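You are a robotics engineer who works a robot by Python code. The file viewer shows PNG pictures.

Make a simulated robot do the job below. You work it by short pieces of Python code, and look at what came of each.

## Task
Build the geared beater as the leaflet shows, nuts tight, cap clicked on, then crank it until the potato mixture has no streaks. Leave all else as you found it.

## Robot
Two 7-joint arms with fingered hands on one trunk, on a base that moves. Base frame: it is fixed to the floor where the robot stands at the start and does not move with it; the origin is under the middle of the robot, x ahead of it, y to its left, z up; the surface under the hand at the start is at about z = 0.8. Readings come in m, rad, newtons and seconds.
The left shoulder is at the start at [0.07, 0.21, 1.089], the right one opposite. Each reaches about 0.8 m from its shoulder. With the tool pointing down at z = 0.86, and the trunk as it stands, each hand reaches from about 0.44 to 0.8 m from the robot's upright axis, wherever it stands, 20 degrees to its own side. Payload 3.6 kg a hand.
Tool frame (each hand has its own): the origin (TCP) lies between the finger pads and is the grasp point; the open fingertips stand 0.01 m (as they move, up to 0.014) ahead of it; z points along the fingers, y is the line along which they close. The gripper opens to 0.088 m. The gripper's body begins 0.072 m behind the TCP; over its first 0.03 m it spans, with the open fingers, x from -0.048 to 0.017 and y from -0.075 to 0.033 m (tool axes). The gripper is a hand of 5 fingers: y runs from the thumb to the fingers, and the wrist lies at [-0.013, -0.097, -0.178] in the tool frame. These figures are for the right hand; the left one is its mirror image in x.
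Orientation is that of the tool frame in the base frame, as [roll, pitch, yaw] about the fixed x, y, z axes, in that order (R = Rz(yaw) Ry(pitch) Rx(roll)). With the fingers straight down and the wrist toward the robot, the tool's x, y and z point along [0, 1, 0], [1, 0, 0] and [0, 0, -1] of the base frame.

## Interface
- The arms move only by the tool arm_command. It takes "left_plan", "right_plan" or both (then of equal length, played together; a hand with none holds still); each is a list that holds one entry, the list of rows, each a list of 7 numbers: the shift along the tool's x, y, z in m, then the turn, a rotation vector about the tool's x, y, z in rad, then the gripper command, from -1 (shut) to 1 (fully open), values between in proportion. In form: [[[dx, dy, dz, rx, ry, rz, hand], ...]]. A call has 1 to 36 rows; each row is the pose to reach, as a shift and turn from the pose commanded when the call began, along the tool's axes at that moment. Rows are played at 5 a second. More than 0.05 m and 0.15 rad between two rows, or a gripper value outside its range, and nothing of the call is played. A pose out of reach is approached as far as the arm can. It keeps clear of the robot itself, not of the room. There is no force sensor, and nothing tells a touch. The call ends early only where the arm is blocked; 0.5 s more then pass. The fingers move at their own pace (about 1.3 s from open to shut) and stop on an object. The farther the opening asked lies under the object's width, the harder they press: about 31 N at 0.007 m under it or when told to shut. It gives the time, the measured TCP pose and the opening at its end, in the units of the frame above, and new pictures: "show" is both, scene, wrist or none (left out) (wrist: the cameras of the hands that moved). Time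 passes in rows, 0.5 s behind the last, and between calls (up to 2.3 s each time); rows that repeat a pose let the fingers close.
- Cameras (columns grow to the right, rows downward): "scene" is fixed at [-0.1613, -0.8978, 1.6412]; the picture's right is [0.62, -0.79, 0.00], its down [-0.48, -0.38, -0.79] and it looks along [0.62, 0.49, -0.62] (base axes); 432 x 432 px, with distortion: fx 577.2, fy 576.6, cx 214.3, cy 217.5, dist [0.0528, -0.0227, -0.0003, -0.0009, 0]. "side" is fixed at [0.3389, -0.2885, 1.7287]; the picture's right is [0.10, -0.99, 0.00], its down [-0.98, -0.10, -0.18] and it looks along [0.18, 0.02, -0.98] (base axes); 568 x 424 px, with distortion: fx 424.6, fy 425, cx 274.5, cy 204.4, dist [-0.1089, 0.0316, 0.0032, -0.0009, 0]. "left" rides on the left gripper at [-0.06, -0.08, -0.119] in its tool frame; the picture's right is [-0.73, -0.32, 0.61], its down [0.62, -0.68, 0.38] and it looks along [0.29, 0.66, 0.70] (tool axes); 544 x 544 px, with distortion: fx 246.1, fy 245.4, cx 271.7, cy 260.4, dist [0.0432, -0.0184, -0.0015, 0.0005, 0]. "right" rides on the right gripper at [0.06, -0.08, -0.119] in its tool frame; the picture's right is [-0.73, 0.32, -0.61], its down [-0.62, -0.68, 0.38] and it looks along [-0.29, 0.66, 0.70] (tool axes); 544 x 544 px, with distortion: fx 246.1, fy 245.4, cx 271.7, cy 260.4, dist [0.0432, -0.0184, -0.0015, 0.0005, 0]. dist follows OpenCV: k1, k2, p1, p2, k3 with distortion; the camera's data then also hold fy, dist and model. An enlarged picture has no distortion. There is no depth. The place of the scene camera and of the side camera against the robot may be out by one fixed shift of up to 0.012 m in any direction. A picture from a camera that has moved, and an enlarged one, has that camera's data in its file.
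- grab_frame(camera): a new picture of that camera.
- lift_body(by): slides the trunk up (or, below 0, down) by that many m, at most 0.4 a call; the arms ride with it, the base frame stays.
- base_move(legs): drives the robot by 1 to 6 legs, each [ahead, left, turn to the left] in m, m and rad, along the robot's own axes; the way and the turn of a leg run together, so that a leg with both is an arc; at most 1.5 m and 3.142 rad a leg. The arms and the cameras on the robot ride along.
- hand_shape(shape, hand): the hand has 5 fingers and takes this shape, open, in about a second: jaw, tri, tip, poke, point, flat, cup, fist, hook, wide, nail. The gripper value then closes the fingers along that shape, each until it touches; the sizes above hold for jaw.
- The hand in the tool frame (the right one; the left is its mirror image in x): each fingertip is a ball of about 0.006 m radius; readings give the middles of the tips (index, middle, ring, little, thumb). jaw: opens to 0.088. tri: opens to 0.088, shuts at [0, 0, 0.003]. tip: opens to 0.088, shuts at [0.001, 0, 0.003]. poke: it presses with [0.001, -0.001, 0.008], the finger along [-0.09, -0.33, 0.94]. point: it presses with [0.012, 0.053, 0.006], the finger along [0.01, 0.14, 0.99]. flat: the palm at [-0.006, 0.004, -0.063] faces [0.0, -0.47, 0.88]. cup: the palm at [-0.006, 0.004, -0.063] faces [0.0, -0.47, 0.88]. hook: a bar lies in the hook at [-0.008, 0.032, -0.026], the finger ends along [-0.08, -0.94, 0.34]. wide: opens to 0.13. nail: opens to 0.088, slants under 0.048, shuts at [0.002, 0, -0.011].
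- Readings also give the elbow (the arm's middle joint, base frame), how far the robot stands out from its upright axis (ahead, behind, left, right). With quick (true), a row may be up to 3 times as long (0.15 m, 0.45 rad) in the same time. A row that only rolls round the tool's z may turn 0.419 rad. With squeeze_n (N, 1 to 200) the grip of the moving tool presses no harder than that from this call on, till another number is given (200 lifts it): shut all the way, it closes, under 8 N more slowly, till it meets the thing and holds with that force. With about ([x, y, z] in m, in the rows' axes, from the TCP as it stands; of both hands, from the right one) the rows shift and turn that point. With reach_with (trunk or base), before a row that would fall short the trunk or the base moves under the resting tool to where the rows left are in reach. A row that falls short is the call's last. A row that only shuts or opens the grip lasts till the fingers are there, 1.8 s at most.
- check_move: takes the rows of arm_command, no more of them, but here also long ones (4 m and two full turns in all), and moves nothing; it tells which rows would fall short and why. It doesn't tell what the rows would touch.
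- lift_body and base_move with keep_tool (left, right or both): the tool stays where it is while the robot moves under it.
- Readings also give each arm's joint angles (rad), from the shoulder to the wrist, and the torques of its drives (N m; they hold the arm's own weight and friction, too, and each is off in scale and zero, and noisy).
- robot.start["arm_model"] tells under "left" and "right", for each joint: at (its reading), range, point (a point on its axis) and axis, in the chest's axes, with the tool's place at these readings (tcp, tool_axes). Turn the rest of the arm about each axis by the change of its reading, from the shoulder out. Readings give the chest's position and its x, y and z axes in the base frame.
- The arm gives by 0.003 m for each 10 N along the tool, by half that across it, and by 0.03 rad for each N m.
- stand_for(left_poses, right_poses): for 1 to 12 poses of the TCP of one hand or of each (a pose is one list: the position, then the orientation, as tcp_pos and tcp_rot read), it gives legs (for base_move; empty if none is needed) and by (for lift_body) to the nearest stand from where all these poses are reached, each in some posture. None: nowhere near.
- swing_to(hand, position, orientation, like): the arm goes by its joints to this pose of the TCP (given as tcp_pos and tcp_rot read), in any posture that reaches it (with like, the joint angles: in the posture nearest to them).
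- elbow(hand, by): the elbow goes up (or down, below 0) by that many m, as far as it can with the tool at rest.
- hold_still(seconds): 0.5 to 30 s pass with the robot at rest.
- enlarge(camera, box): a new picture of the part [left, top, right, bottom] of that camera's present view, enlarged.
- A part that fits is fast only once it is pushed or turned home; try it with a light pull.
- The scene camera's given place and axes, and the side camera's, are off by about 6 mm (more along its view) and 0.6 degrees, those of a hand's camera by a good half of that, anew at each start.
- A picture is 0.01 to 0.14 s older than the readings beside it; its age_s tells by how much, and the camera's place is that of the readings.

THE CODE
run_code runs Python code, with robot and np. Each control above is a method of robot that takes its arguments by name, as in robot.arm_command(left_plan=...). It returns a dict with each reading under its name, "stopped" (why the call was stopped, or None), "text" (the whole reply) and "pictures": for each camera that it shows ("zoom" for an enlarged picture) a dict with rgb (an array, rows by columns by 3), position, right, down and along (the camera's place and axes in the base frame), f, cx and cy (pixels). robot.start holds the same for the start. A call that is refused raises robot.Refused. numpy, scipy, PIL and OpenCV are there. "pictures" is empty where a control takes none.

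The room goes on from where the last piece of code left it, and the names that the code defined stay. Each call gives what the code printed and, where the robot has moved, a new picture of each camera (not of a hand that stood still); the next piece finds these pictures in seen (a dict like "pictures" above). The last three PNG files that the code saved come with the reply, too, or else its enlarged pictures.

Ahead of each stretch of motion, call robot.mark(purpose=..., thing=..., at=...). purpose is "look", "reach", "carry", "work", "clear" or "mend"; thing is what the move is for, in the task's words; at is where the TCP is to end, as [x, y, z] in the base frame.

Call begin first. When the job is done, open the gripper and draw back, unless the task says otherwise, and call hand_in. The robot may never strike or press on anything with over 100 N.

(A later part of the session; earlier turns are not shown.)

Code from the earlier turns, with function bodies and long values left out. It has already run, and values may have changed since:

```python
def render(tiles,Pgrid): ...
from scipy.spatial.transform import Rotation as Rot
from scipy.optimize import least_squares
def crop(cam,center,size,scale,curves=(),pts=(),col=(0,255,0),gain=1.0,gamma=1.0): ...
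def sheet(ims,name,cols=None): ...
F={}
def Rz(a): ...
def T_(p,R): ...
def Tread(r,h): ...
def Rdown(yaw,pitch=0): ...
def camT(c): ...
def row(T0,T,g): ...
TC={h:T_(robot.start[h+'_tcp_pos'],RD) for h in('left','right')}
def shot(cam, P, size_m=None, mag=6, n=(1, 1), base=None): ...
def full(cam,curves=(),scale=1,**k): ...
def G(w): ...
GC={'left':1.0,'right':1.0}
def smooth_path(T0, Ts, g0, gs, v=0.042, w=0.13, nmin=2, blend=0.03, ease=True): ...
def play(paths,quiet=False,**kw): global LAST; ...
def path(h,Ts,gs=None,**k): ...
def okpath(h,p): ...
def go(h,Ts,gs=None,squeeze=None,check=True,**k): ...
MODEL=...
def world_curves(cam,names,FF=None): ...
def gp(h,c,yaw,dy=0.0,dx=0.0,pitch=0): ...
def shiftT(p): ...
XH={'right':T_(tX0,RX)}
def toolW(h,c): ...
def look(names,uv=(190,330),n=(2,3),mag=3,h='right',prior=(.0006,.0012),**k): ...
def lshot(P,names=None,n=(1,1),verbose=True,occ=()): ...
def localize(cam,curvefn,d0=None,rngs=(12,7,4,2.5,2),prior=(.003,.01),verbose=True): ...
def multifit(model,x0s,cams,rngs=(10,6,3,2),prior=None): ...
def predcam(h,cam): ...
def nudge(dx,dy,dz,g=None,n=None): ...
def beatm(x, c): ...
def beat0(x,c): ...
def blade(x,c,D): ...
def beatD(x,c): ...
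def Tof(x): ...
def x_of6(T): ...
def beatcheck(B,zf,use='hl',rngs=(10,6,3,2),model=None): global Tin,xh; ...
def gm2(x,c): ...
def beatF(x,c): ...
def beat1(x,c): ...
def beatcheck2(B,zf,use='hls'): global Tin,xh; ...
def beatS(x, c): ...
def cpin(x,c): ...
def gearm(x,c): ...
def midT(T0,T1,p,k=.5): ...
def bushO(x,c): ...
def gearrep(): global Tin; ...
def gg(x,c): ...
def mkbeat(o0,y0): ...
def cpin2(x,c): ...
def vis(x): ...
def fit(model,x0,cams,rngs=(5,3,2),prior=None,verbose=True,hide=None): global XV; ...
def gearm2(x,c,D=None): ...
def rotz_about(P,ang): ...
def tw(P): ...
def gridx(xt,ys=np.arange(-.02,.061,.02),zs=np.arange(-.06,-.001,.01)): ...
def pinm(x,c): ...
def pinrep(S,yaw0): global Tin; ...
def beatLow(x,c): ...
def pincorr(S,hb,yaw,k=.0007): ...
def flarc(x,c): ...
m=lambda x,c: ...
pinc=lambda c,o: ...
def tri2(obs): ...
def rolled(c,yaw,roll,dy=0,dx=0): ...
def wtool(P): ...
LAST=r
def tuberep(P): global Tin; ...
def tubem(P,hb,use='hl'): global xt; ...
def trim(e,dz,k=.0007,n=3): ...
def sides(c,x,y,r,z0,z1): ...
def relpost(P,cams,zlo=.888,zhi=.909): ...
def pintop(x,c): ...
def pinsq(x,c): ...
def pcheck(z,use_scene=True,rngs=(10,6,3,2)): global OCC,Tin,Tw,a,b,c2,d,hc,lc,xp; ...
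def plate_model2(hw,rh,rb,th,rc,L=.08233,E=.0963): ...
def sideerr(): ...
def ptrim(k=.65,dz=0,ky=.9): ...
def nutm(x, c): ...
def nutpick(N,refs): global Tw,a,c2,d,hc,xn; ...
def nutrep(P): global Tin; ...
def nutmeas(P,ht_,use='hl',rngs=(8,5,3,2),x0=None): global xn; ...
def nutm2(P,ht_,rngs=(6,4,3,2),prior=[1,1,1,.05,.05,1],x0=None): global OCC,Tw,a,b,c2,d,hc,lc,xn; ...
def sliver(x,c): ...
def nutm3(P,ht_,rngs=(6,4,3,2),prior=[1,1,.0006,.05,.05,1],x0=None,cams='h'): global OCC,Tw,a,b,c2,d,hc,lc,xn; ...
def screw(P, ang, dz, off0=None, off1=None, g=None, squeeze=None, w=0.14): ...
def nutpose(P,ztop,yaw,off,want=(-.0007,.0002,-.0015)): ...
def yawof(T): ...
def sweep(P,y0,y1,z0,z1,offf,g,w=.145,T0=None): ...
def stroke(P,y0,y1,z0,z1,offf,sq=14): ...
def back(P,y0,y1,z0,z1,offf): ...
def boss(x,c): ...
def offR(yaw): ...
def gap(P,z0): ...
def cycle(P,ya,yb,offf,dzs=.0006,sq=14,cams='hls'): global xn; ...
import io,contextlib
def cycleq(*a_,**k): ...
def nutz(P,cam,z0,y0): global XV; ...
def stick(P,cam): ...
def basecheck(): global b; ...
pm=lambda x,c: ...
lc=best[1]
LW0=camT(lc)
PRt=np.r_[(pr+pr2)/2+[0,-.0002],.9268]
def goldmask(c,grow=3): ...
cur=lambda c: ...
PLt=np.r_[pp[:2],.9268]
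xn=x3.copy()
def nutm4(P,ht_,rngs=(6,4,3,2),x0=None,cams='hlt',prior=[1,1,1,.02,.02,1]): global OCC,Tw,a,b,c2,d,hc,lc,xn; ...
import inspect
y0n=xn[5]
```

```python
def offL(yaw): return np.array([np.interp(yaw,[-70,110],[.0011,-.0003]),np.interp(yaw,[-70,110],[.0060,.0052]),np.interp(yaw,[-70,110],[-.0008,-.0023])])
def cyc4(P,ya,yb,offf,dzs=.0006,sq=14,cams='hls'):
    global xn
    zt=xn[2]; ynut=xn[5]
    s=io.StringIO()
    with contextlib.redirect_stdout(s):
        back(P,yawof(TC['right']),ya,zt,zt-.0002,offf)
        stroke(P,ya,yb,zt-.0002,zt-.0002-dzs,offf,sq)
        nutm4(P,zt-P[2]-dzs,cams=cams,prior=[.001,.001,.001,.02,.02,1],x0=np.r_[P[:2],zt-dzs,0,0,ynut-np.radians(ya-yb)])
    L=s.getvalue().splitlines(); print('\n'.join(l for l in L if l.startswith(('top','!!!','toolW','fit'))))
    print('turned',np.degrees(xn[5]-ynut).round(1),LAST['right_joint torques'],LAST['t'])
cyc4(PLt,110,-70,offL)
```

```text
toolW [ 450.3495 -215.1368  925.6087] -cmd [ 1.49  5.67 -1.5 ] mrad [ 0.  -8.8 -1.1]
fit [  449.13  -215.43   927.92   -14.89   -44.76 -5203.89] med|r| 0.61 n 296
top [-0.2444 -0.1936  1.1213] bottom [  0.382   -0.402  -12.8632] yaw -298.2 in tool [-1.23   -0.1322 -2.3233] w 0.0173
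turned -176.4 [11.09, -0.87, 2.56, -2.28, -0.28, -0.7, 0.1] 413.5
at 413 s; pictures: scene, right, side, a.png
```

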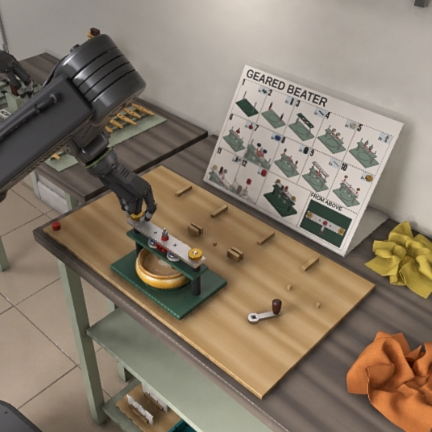

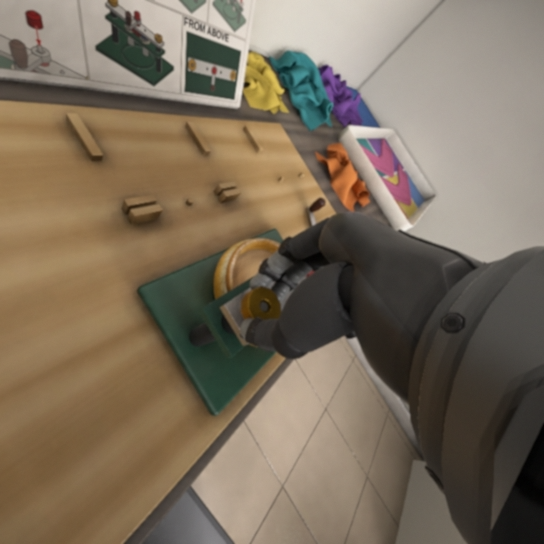

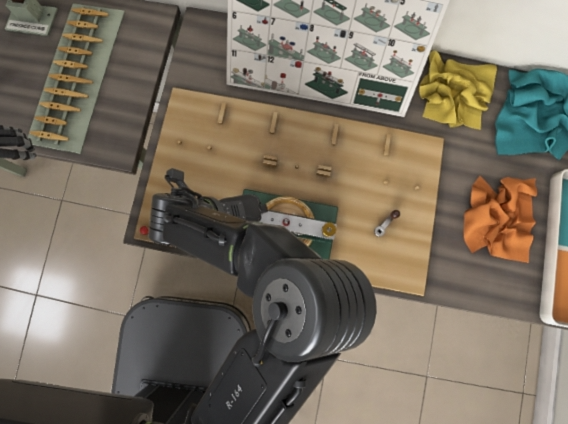

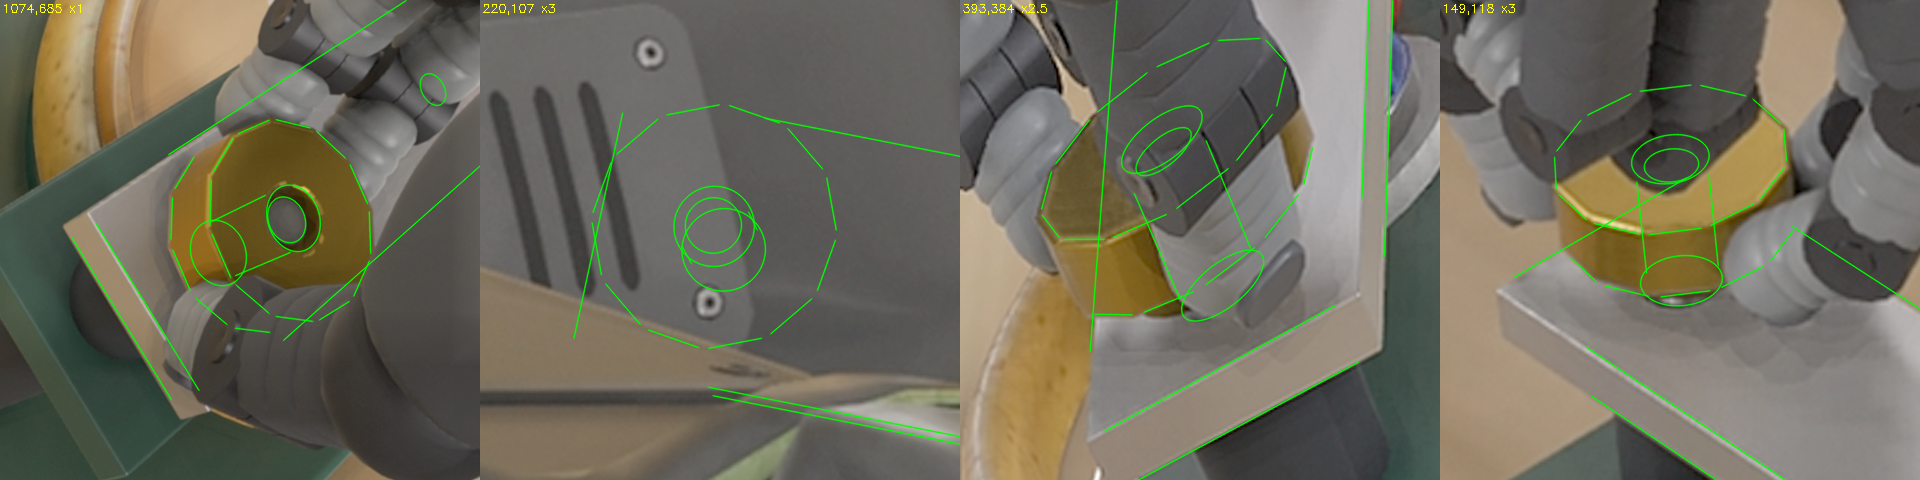

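```python
for i in range(3):
    cyc4(PLt,110,-70,offL)
```

```text
toolW [ 449.1533 -214.737   925.4929] -cmd [ 0.29  6.07 -0.93] mrad [-2.8 -5.4  3.9]
fit [  449.16  -215.5    927.43   -11.55   -49.48 -8251.83] med|r| 0.47 n 323
top [-0.2152 -0.2621  0.6319] bottom [  0.4772  -0.4237 -13.35  ] yaw -472.8 in tool [-0.2528  0.7263 -1.9368] w 0.0182
turned -174.6 [10.74, -1.28, 2.47, -2.96, -0.65, -0.26, 0.11] 427.4
toolW [ 447.1895 -215.3744  924.5755] -cmd [-1.67  5.44 -1.36] mrad [ 1.7 -1.6  0.8]
fit [   449.54   -215.68    926.56    -18.24    -41.55 -11357.72] med|r| 0.49 n 237
top [ 0.1654 -0.4408 -0.2435] bottom [  0.7469  -0.6961 -14.2291] yaw -650.7 in tool [ 2.1054  1.089  -1.9777] w 0.018
turned -178.0 [10.02, -1.41, 2.83, -1.37, 0.05, -0.05, 0.06] 441.3
toolW [ 449.7981 -215.632   924.3145] -cmd [ 0.94  5.18 -0.74] mrad [ 0.6 -1.7  1.6]
fit [   449.12   -215.51    926.08    -17.28    -46.75 -14381.95] med|r| 0.58 n 309
top [-0.2561 -0.2704 -0.725 ] bottom [  0.3981  -0.5123 -14.7076] yaw -824.0 in tool [-0.595  -0.3502 -1.7616] w 0.0161
turned -173.3 [11.13, -1.61, 3.71, -2.06, -0.32, 0.13, 0.1] 455.0
at 455 s; pictures: scene, side, a.png
```

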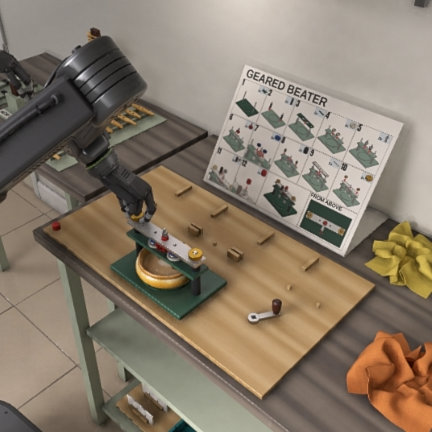

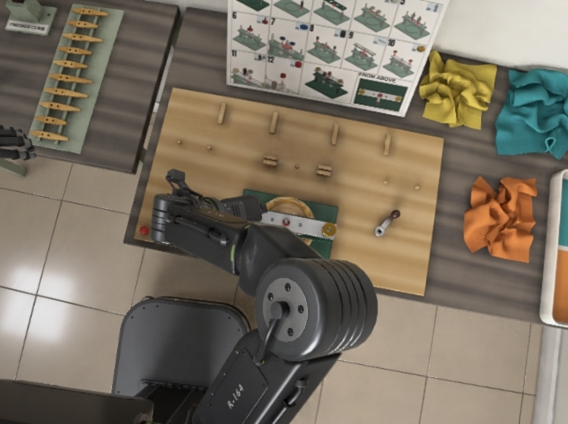

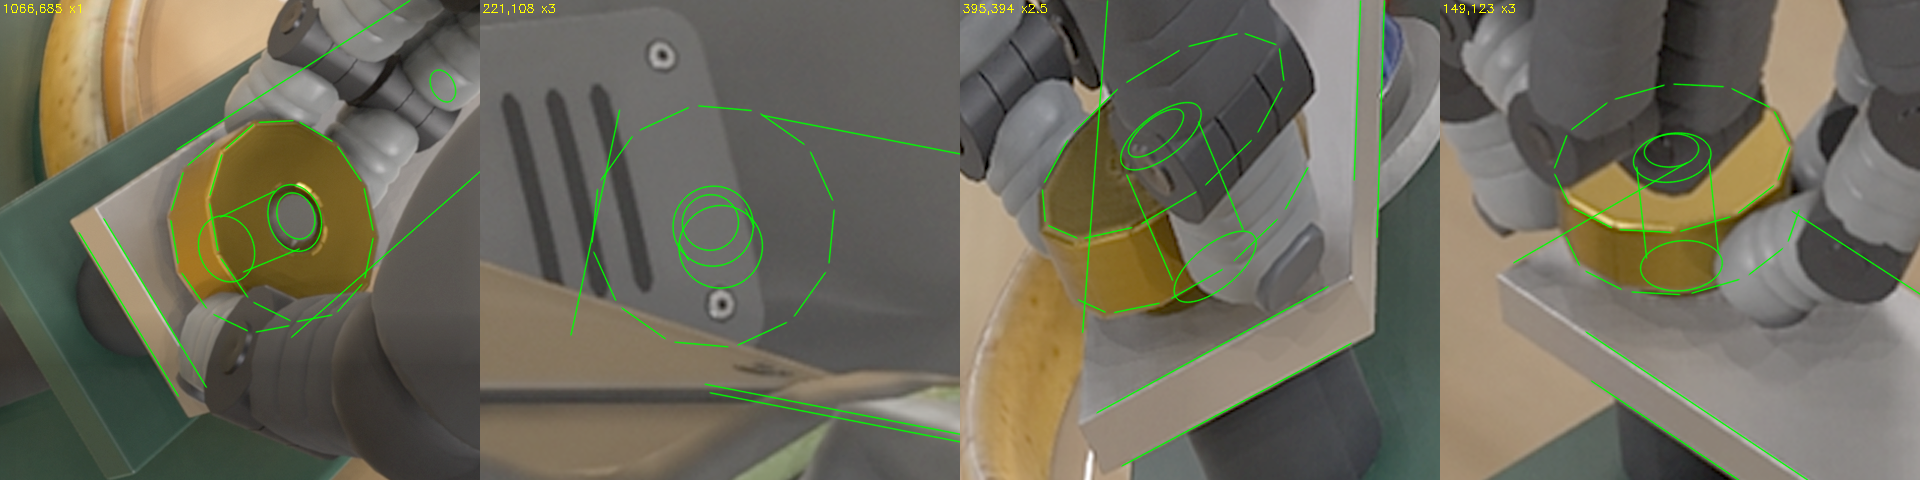

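```python
for i in range(2):
    cyc4(PLt,110,-70,offL)
basecheck()
```

```text
toolW [ 449.2481 -216.0267  923.0218] -cmd [ 0.39  4.78 -1.55] mrad [ 1.9 -1.7 -0.2]
fit [   449.18   -215.36    925.47    -14.07    -53.76 -17503.15] med|r| 0.6 n 311
top [-0.193  -0.1253 -1.3294] bottom [  0.5592  -0.3222 -15.3078] yaw -1002.9 in tool [ 0.1673 -0.6498 -2.4477] w 0.0165
turned -178.8 [10.3, -1.59, 3.5, -1.86, -0.22, -0.16, 0.1] 468.9
toolW [ 449.5141 -215.2345  922.9634] -cmd [ 0.65  5.58 -1.01] mrad [-0.2  0.4  0.9]
fit [   449.23   -215.66    924.86     -2.95    -34.93 -20676.52] med|r| 0.54 n 311
top [-0.1456 -0.4195 -1.9361] bottom [  0.3434  -0.4608 -15.9275] yaw -1184.7 in tool [-0.4161  0.2991 -1.9003] w 0.0183
turned -181.8 [11.1, -1.19, 2.46, -2.76, -0.5, -0.55, 0.14] 483.2
left post moved [ 0.1148 -0.0359]
at 483 s; pictures: scene, side, a.png
```

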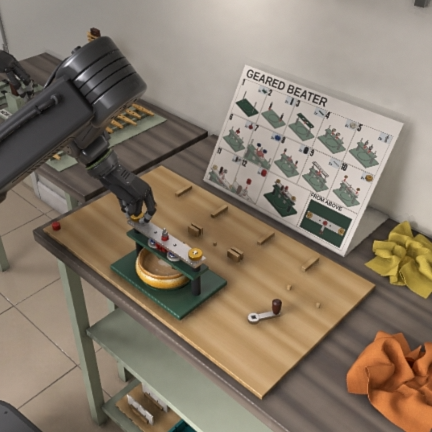

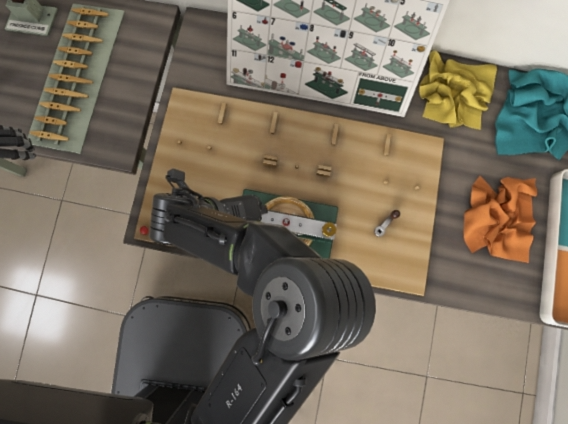

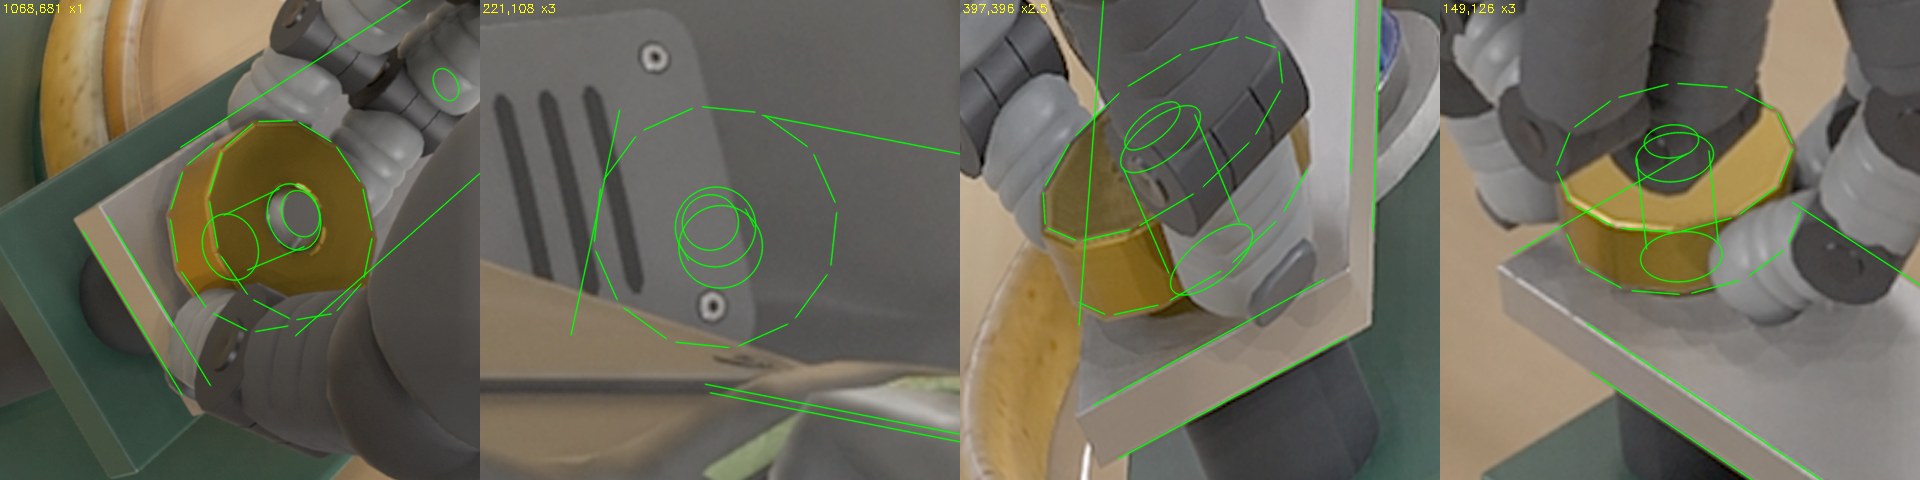

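```python
print(LW0); cl=robot.grab_frame(camera='left')['pictures']['left']; print(np.linalg.inv(Tread(LAST,'left'))@camT(cl))
cr=robot.grab_frame(camera='right')['pictures']['right']; print(np.linalg.inv(Tread(LAST,'right'))@camT(cr))
print([k for k in MODEL])
```

```text
[[-0.7894  0.1928  0.5829  0.3756]
 [-0.0955  0.8993 -0.4267  0.2324]
 [-0.6064 -0.3925 -0.6915  1.1663]
 [ 0.      0.      0.      1.    ]]
[[-0.7242  0.6257  0.2899 -0.0596]
 [-0.3234 -0.6795  0.6586 -0.0806]
 [ 0.6091  0.3832  0.6944 -0.12  ]
 [ 0.      0.      0.      1.    ]]
[[-0.7267 -0.6224 -0.2906  0.0592]
 [ 0.3213 -0.6819  0.6571 -0.0803]
 [-0.6071  0.3842  0.6956 -0.1193]
 [ 0.      0.      0.      1.    ]]
['longR', 'longL', 'short1', 'short2', 'bushR', 'bushL', 'beatL', 'beatR', 'pinR', 'pinL', 'gear', 'postR', 'postL', 'crank', 'green', 'grey', 'cap', 'nut1', 'nut2', 'shortL', 'shortR', 'nutR']
at 483 s; pictures: none, as the robot has not moved
```

```python
ZN=.9246
T0=TC['right'].copy()
Tg=nutpose(PRt,ZN,104,offR(104))
T1=shiftT([0,0,.03])@nutpose(PLt,ZN,-50,offL(-50))
T2=nutpose((PLt+PRt)/2,ZN+.05,30,offL(30))
T3=shiftT([0,0,.03])@nutpose(PRt,ZN,98,offR(98))
pR=smooth_path(T0,[shiftT([0,0,.012])@T0,T1,T2,T3,shiftT([0,0,.014])@Tg,Tg],G(.037),[G(.037)]*6,blend=.012)
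print(len(pR),okpath('right',pR))
def nutposeL(P,ztop,yaw,off,want=(.0007,.0002,-.0015)):
    R=Rdown(yaw,0); return T_(np.r_[P[:2],ztop]-R@np.array(want)-np.array(off),R)
offLH=np.array([.0015,.003,-.002])
for y in (30,20,0,-30,-60,-90,-110):
    T=nutposeL(PLt,ZN,y,offLH)
    print(y,robot.check_move(left_plan=[[row(TC['left'],shiftT([0,0,.05])@T,0),row(TC['left'],T,0)]])['text'][:200])
Tl=Tread(LAST,'left'); print((LW0[:3,3]-camT(cl)[:3,3])*1000,Rot.from_matrix(LW0[:3,:3]@camT(cl)[:3,:3].T).as_rotvec()*1000)
print(yawof(TC['left']))
```

```text
26 True
30 left hand would fall short: row 1, 2 (row 1: the arm would meet the other arm; short by 0.164 m and 0.628 rad; no clear posture reaches the last pose from here; it does with the base 0.0 m ahead and -
20 left hand would fall short: row 1, 2 (row 1: the arm would meet the other arm; short by 0.154 m and 0.524 rad; no clear posture reaches the last pose from here; it does with the base -0.071 m ahead an
0 left hand would fall short: row 1, 2 (row 1: the arm would meet the other arm; short by 0.133 m and 0.332 rad; the last pose is in reach with the trunk moved by 0.1 m; with reach_with the robot looks 
-30 left hand would fall short: row 1, 2 (row 1: the arm would meet the other arm; short by 0.119 m and 0.157 rad; the last pose is in reach with the trunk moved by 0.15 m; with reach_with the robot looks
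-60 left hand would fall short: row 1, 2 (row 1: the arm would meet the other arm; short by 0.109 m and 0.0 rad; the last pose is in reach with the trunk moved by 0.15 m; with reach_with the robot looks f
-90 left hand would fall short: row 1, 2 (row 1: the arm would meet the other arm; short by 0.12 m and 0.157 rad; the last pose is in reach with the trunk moved by 0.1 m; with reach_with the robot looks f
-110 left hand would fall short: row 1, 2 (row 1: the arm would meet the other arm; short by 0.126 m and 0.262 rad; the last pose is in reach with the trunk moved by -0.1 m; with reach_with the robot looks
[-1.0123  2.1207 -4.5096] [-8.4308  3.0098  5.0377]
-59.99999999999999
at 483 s; pictures: scene, side
```

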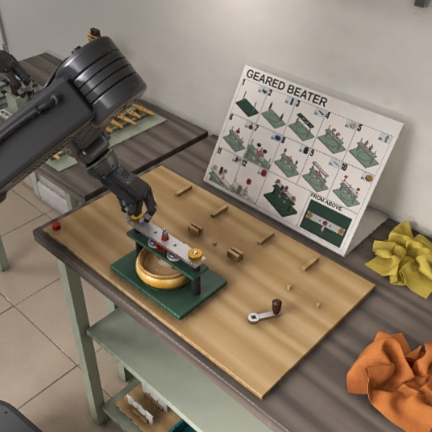

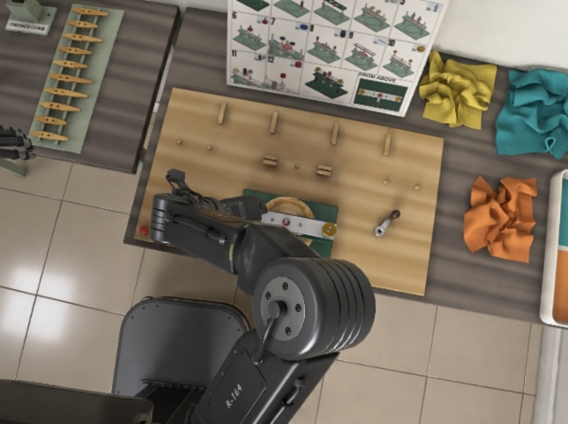

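```python
robot.mark(purpose='reach',thing='brass nut (right)',at=Tg[:3,3].round(4).tolist())
play({'right':[(T0,G(.037))]},quiet=True)
play({'right':pR})
nutm4(PRt,ZN-PRt[2],x0=np.r_[PRt[:2],ZN,0,0,F['nutR'][5]],cams='ht')
for y in (30,20,0,-30,-60,-90,-110):
    T=nutposeL(PLt,ZN,y,offLH)
    print(y,robot.check_move(left_plan=[[row(TC['left'],shiftT([0,0,.05])@T,0),row(TC['left'],T,0)]])['text'][:200])
```

```text
right t 491.0 cmd [ 433.2179 -385.0691  926.5887] read-cmd mm [-0.   2.1  1.3] mrad [-0.  4. -1.] w 0.036
loc [-0.83 -1.42 -0.36  2.32  0.59  0.48] med 0.44 n 314
toolW [ 434.0505 -381.7049  923.2421] -cmd [ 0.83  3.36 -3.35] mrad [ 1.9  4.6 -0.3]
fit [   435.12   -380.2     925.89     -2.7      12.94 -23923.1 ] med|r| 0.55 n 155
top [-0.1318 -0.7937 -0.9058] bottom [ -0.313   -0.8315 -14.9045] yaw -1370.7 in tool [-1.3952  1.2093 -2.6542] w 0.036
30 left hand would fall short: row 1, 2 (row 1: the arm would meet the robot's body; short by 0.046 m and 0.175 rad; no clear posture reaches the last pose from here; it does with the base -0.071 m ahead
20 left hand would fall short: row 1, 2 (row 1: the arm would meet the robot's body; short by 0.03 m and 0.105 rad; no clear posture reaches the last pose from here; it does with the base -0.071 m ahead 
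0 every row is in reach
left fingertips at the last pose, as now bent (base frame): [[0.497, -0.224, 0.924], [0.498, -0.21, 0.923], [0.498, -0.196, 0.926], [0.496, -0.183, 0.942], [0.398, -0.219, 0.925]
-30 every row is in reach
left fingertips at the last pose, as now bent (base frame): [[0.487, -0.247, 0.924], [0.495, -0.236, 0.923], [0.502, -0.224, 0.926], [0.507, -0.211, 0.942], [0.404, -0.194, 0.925
-60 every row is in reach
left fingertips at the last pose, as now bent (base frame): [[0.467, -0.263, 0.924], [0.48, -0.257, 0.923], [0.492, -0.25, 0.926], [0.502, -0.242, 0.942], [0.422, -0.175, 0.925]]
-90 every row is in reach
left fingertips at the last pose, as now bent (base frame): [[0.442, -0.267, 0.924], [0.456, -0.268, 0.923], [0.47, -0.268, 0.926], [0.483, -0.266, 0.942], [0.447, -0.168, 0.925]
-110 every row is in reach
left fingertips at the last pose, as now bent (base frame): [[0.426, -0.262, 0.924], [0.439, -0.268, 0.923], [0.452, -0.273, 0.926], [0.465, -0.275, 0.942], [0.464, -0.171, 0.925
at 491 s; pictures: scene, right, side, a.png
```

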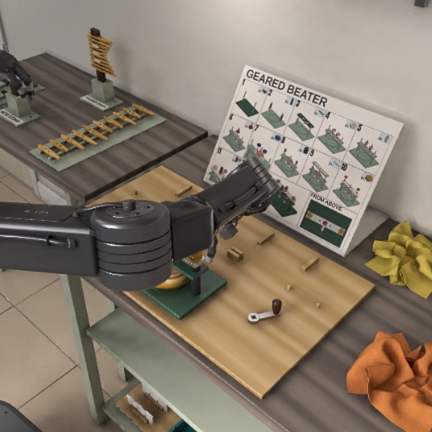

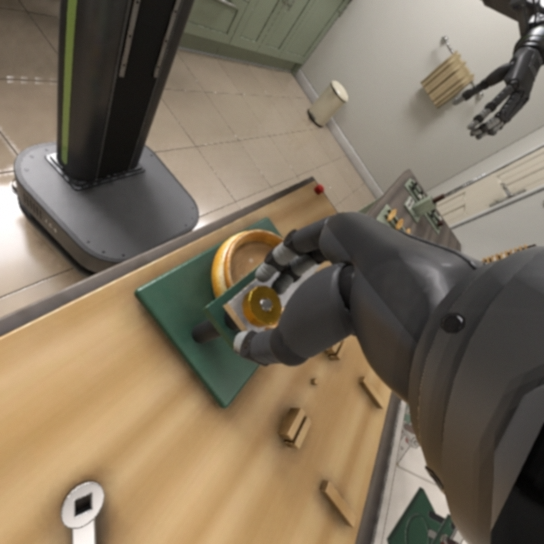

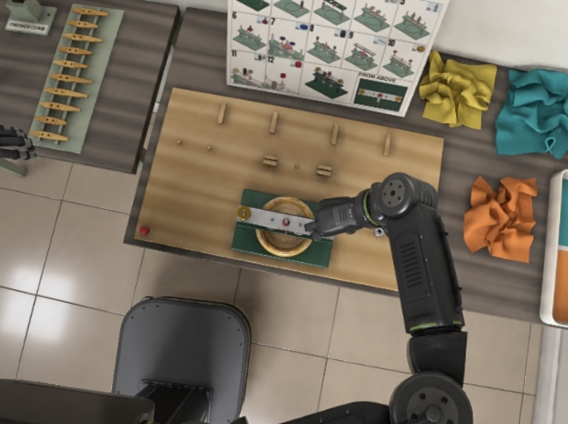

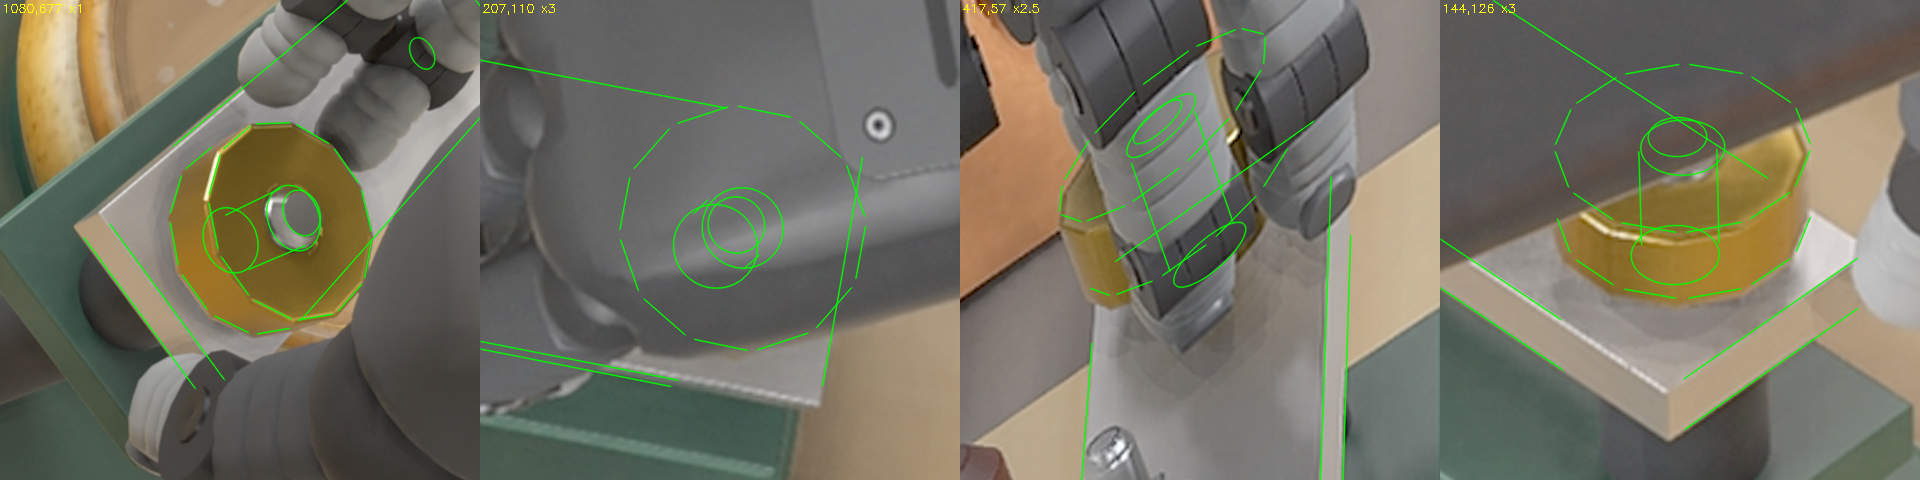

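```python
RHpic=shot('right',(265,305),mag=5,n=(2,2)); RHw=LAST['right_width']; RHtips=np.array(LAST['right_fingertips'])
Tgl=nutposeL(PLt,ZN,-6,offLH)
Th=shiftT([0,0,.026])@Tgl
robot.mark(purpose='reach',thing='brass nut (left)',at=Tgl[:3,3].round(4).tolist())
r=robot.hand_shape(shape='tri',hand='left'); GC['left']=1.; LAST=r
T0=TC['left'].copy()
go('left',[midT(T0,Th,[.452,-.19,1.01],.9),Th],[G(.037),G(.037)],blend=.05)
print(LAST['left_fingertips'],LAST['left_joint angles'])
```

```text
left t 496.0 cmd [ 447.6    -218.9136  951.1   ] read-cmd mm [ 1.1  0.3 -0.9] mrad [2. 5. 1.] w 0.036
[[-0.0072, 0.0242, 0.0041], [0.0068, 0.0239, 0.0028], [0.0206, -0.0064, -0.0458], [0.0305, -0.0071, -0.0523], [0.0001, -0.0245, 0.0033]] [1.765, -0.302, -1.777, 1.412, 1.145, -1.388, 1.703]
at 496 s; pictures: scene, left, side, 4364_zoom.png, 4365_zoom.png, 4366_zoom.png
```

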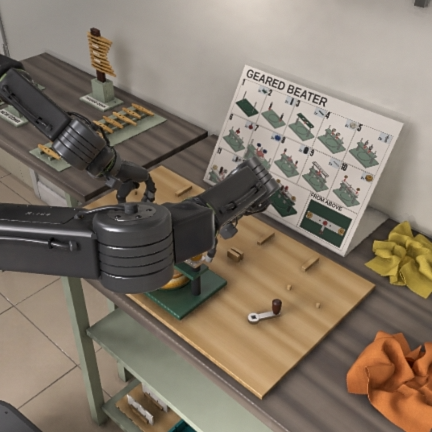

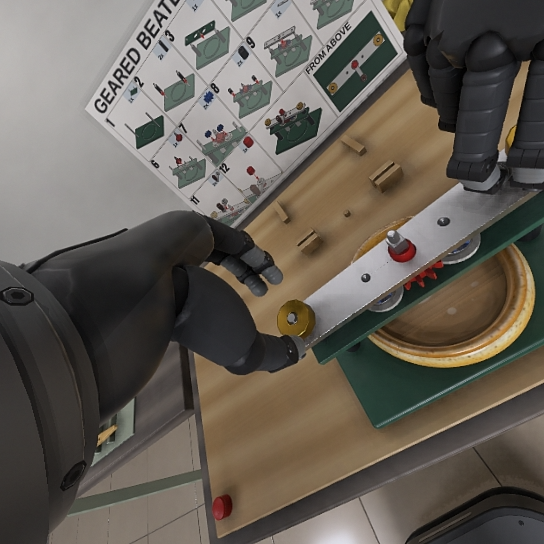

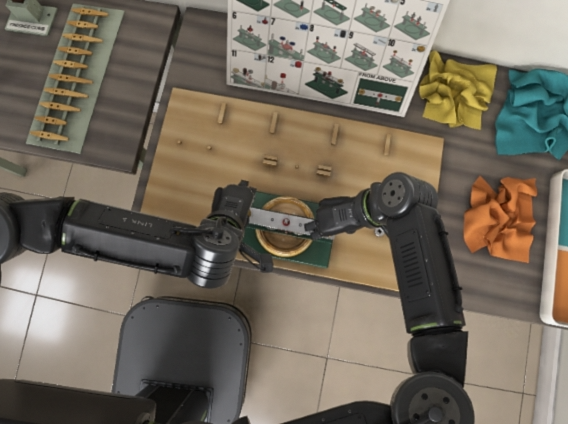

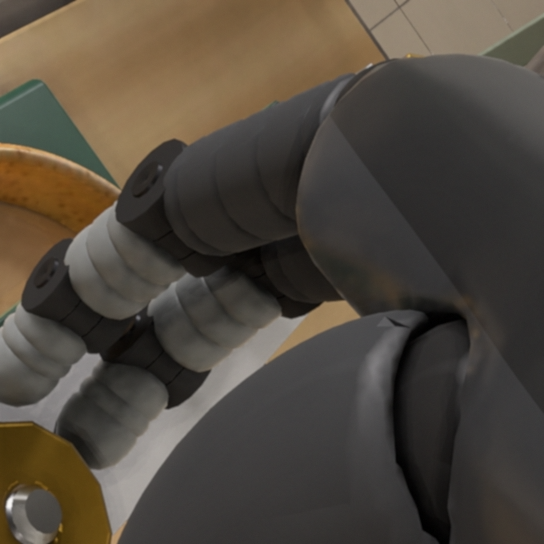

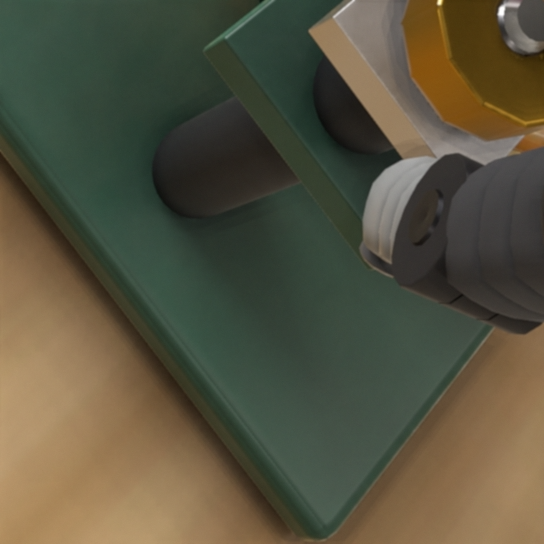

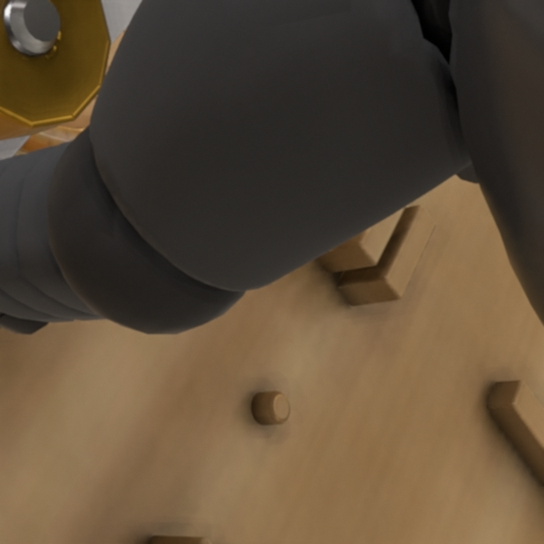

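```python
LHpic=shot('left',(280,305),mag=5,n=(2,2))
def tool_cam(pic,X): return dict(pic,position=X[:3,3],right=X[:3,0],down=X[:3,1],along=X[:3,2])
cl=robot.grab_frame(camera='left')['pictures']['left']
XLg=np.linalg.inv(Tread(LAST,'left'))@camT(cl)
print(np.abs(camT(LHpic)-camT(cl)).max())
Mx=np.diag([-1.,1,1])
XL=XLg.copy(); XL[:3,3]=Mx@XH['right'][:3,3]
v=-XH['right'][:3,3]/np.linalg.norm(XH['right'][:3,3]); u=XH['right'][:3,0]-v*(v@XH['right'][:3,0]); u/=np.linalg.norm(u); w_=np.cross(v,u)
g=np.stack(np.meshgrid(np.arange(800)-300,np.arange(800)-430),-1)*.000125
Pg=g[...,:1]*u+g[...,1:]*w_
IR=render([tool_cam(RHpic,XH['right'])],Pg); IL=render([tool_cam(LHpic,XL)],Pg@Mx)
sheet([IR,IL],'a.png')
```

```text
0.0
at 496 s; pictures: a.png
```

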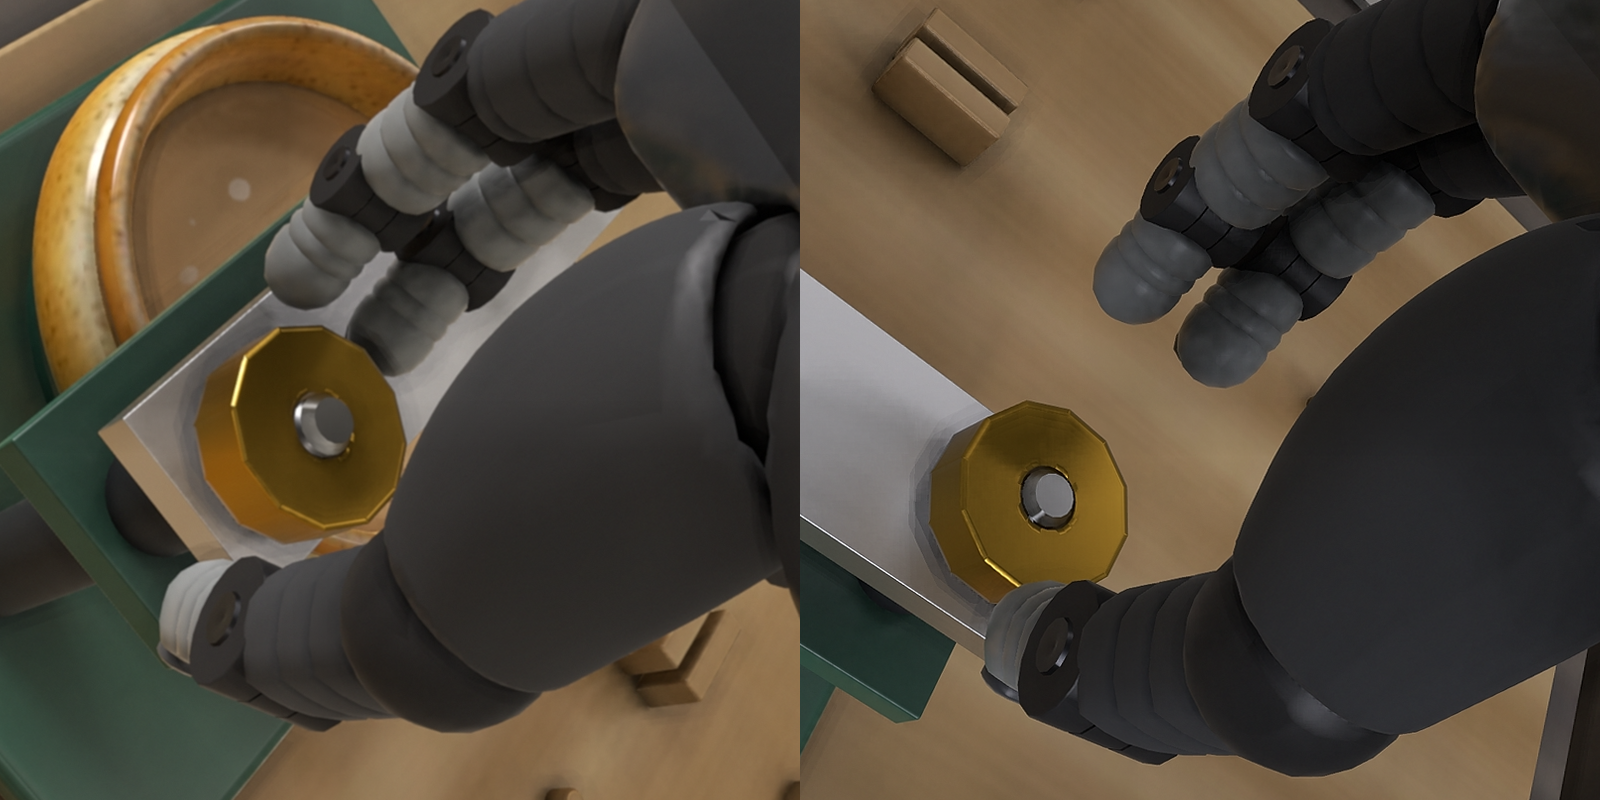

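```python
LMk=[((447,57),(487,66),-.010),((337,165),(367,172),.003),((305,309),(333,323),.012),((395,375),(425,387),.017),((224,618),(253,645),-.026),((265,262),(293,275),.012),((160,640),(184,672),-.010)]
pr=XH['right'][:3,3]; P3=[];DL=[]
pix=lambda q:((q[0]-300)*u+(q[1]-430)*w_)*.000125
for qr,ql,dep in LMk:
    ray=pix(qr)-pr; P3.append(pr+ray*(1+dep/np.linalg.norm(pr))); d_=pix(ql)-pr; DL.append(d_/np.linalg.norm(d_))
P3=np.array(P3);DL=np.array(DL)
s=least_squares(lambda p:np.cross(P3-p,DL).ravel(),pr,x_scale=1e-3); print(s.x*1000,np.abs(s.fun).max()*1000, XLg[:3,3]*1000)
XL[:3,3]=Mx@s.x; XH['left']=XL
cam=shot('left',(380,300),mag=5,n=(3,4))
d0=np.r_[LW0[:3,3]*0+[-.001,.002,-.0045],-.008,.003,.005]*0
F['nutL']=np.r_[PLt[:2],.92486,0,0,0]; MODEL['nutL']=MODEL['nutR']
best=None
for dd in ([0,0,0],[.002,.003,-.003],[-.002,.003,-.003],[0,-.003,-.003]):
    c,d=localize(cam,lambda c:world_curves(c,['grey','green','postL']),np.r_[dd,0,0,0],rngs=(25,15,8,4,2),prior=(.003,.005)); print(np.round(d*1000,2))
sheet([full(c,world_curves(c,['grey','green','postL','nutL']),.6)],'a.png')
```

```text
[  61.9434  -80.781  -121.6666] 0.4143140226838468 [ -59.3316  -80.1491 -121.6131]
loc [ 1.41 -0.96 -3.49 -7.36  5.39  9.24] med 0.57 n 396
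[ 1.41 -0.96 -3.49 -7.36  5.39  9.24]
loc [-2.02  1.26  1.82  1.23  0.02  7.07] med 0.41 n 202
[-0.02  4.26 -1.18  1.23  0.02  7.07]
loc [ -3.13  -1.74   1.64  12.88 -11.79  11.66] med 0.46 n 178
[ -5.13   1.26  -1.36  12.88 -11.79  11.66]
loc [-0.03  1.67 -0.39 -6.19 -1.22  8.07] med 0.56 n 390
[-0.03 -1.33 -3.39 -6.19 -1.22  8.07]
at 496 s; pictures: a.png
```

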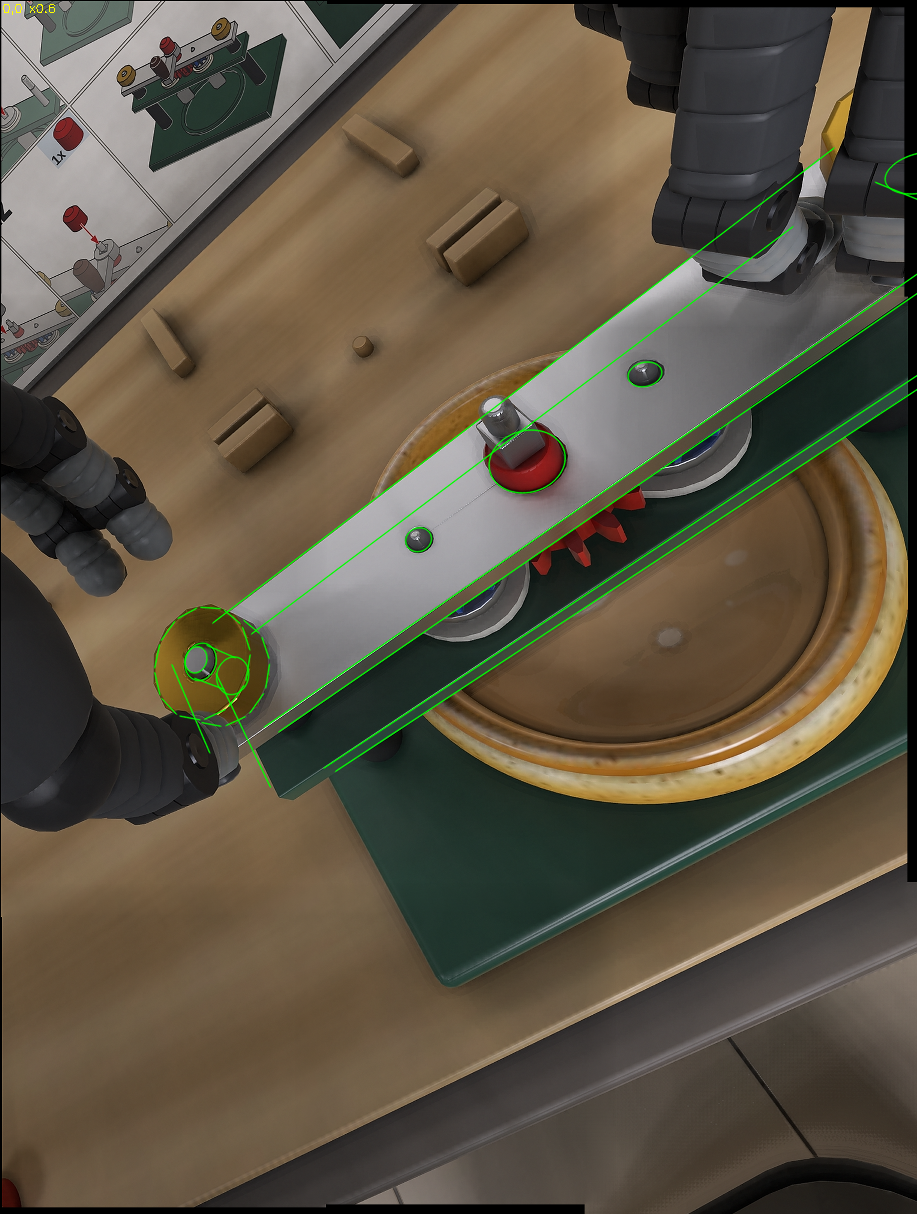

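```python
DL0=np.array([.0007,-.0011,-.0034,-.0068,.002,.0086])
def lookL(names=('grey','green','postL'),uv=(380,300),n=(3,4),d0=None):
    global lc,TwL,DL0
    cam=shot('left',uv,mag=5,n=n)
    lc,d=localize(cam,lambda c:world_curves(c,list(names)),DL0 if d0 is None else d0,rngs=(15,8,4,2),prior=(.002,.004)); DL0=d
    TwL=toolW('left',lc); print('left toolW',TwL[:3,3]*1000,'-cmd',np.round((TwL[:3,3]-TC['left'][:3,3])*1000,2),'mrad',np.round(Rot.from_matrix(TwL[:3,:3]@TC['left'][:3,:3].T).as_rotvec()*1000,1),'d',np.round(d*1000,1))
lookL()
xl=multifit(nutm,[np.r_[PLt[:2],.92486,0,0,y] for y in (0,.17,.35)],[lc],rngs=(4,3,2),prior=[.0003,.0003,.0003,.02,.02,1])
print((np.linalg.inv(TwL)@np.r_[xl[:3],1])[:3]*1000)
sheet([crop(lc,PLt,400,1.5,nutm(xl,lc)+world_curves(lc,['grey','postL']),gamma=.7)],'a.png')
```

```text
loc [ 0.74  1.16 -0.04 -5.65  3.59 -1.71] med 0.55 n 391
left toolW [ 449.9894 -216.9485  945.5722] -cmd [ 2.39  1.97 -5.53] mrad [-10.9  11.1   7.8] d [  1.4   0.1  -3.4 -12.5   5.6   6.9]
best 0.61 [ 449.27 -215.31  925.37    4.77  -25.25  238.16]
[ 1.8052 -0.6787 20.1883]
at 496 s; pictures: a.png
```

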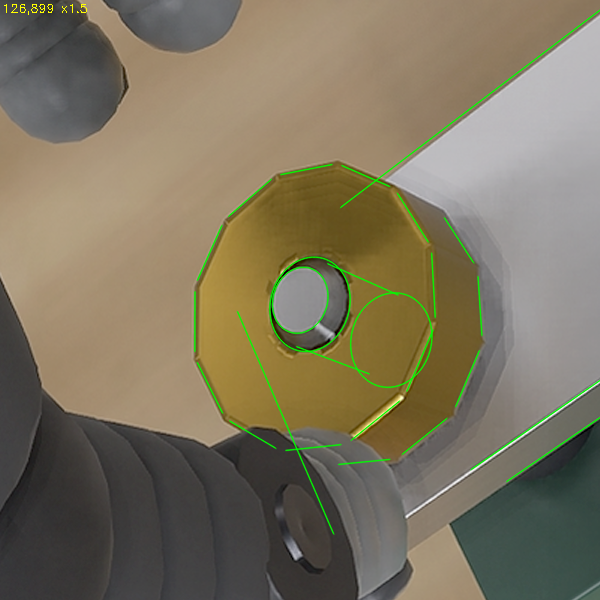

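```python
offLH=np.array([.0023,.0021,-.0052])
Tgl=nutposeL(PLt,.9250,-6,offLH)
go('left',[Tgl],v=.008)
lookL()
xl=fit(nutm,xl,[lc],rngs=(4,3,2),prior=[.0003,.0003,.0003,.02,.02,1])
print((np.linalg.inv(TwL)@np.r_[xl[:3],1])[:3]*1000, LAST['left_joint torques'], LAST['right_joint torques'])
sheet([crop(lc,PLt,600,1,nutm(xl,lc)+world_curves(lc,['grey','postL']),gamma=.7)],'a.png')
```

```text
left t 497.4 cmd [ 446.8    -218.0136  928.7   ] read-cmd mm [-0.7 -0.4  0.5] mrad [2. 5. 1.] w 0.036
loc [ 2.37 -1.83  1.28  7.24  4.59  2.96] med 0.52 n 357
left toolW [ 448.3605 -215.9747  923.6655] -cmd [ 1.56  2.04 -5.03] mrad [-3.  15.9 11.7] d [ 3.8 -1.8 -2.2 -5.2 10.2  9.8]
fit [ 449.04 -215.4   925.71    5.86  -13.28  223.8 ] med|r| 0.46 n 184
[ 0.6265  0.5891 -2.0578] [12.4, 2.13, 6.4, -0.56, -0.41, -0.1, 0.06] [8.36, -5.6, 5.45, -1.12, 0.45, -0.04, 0.03]
at 497 s; pictures: scene, left, side, a.png
```

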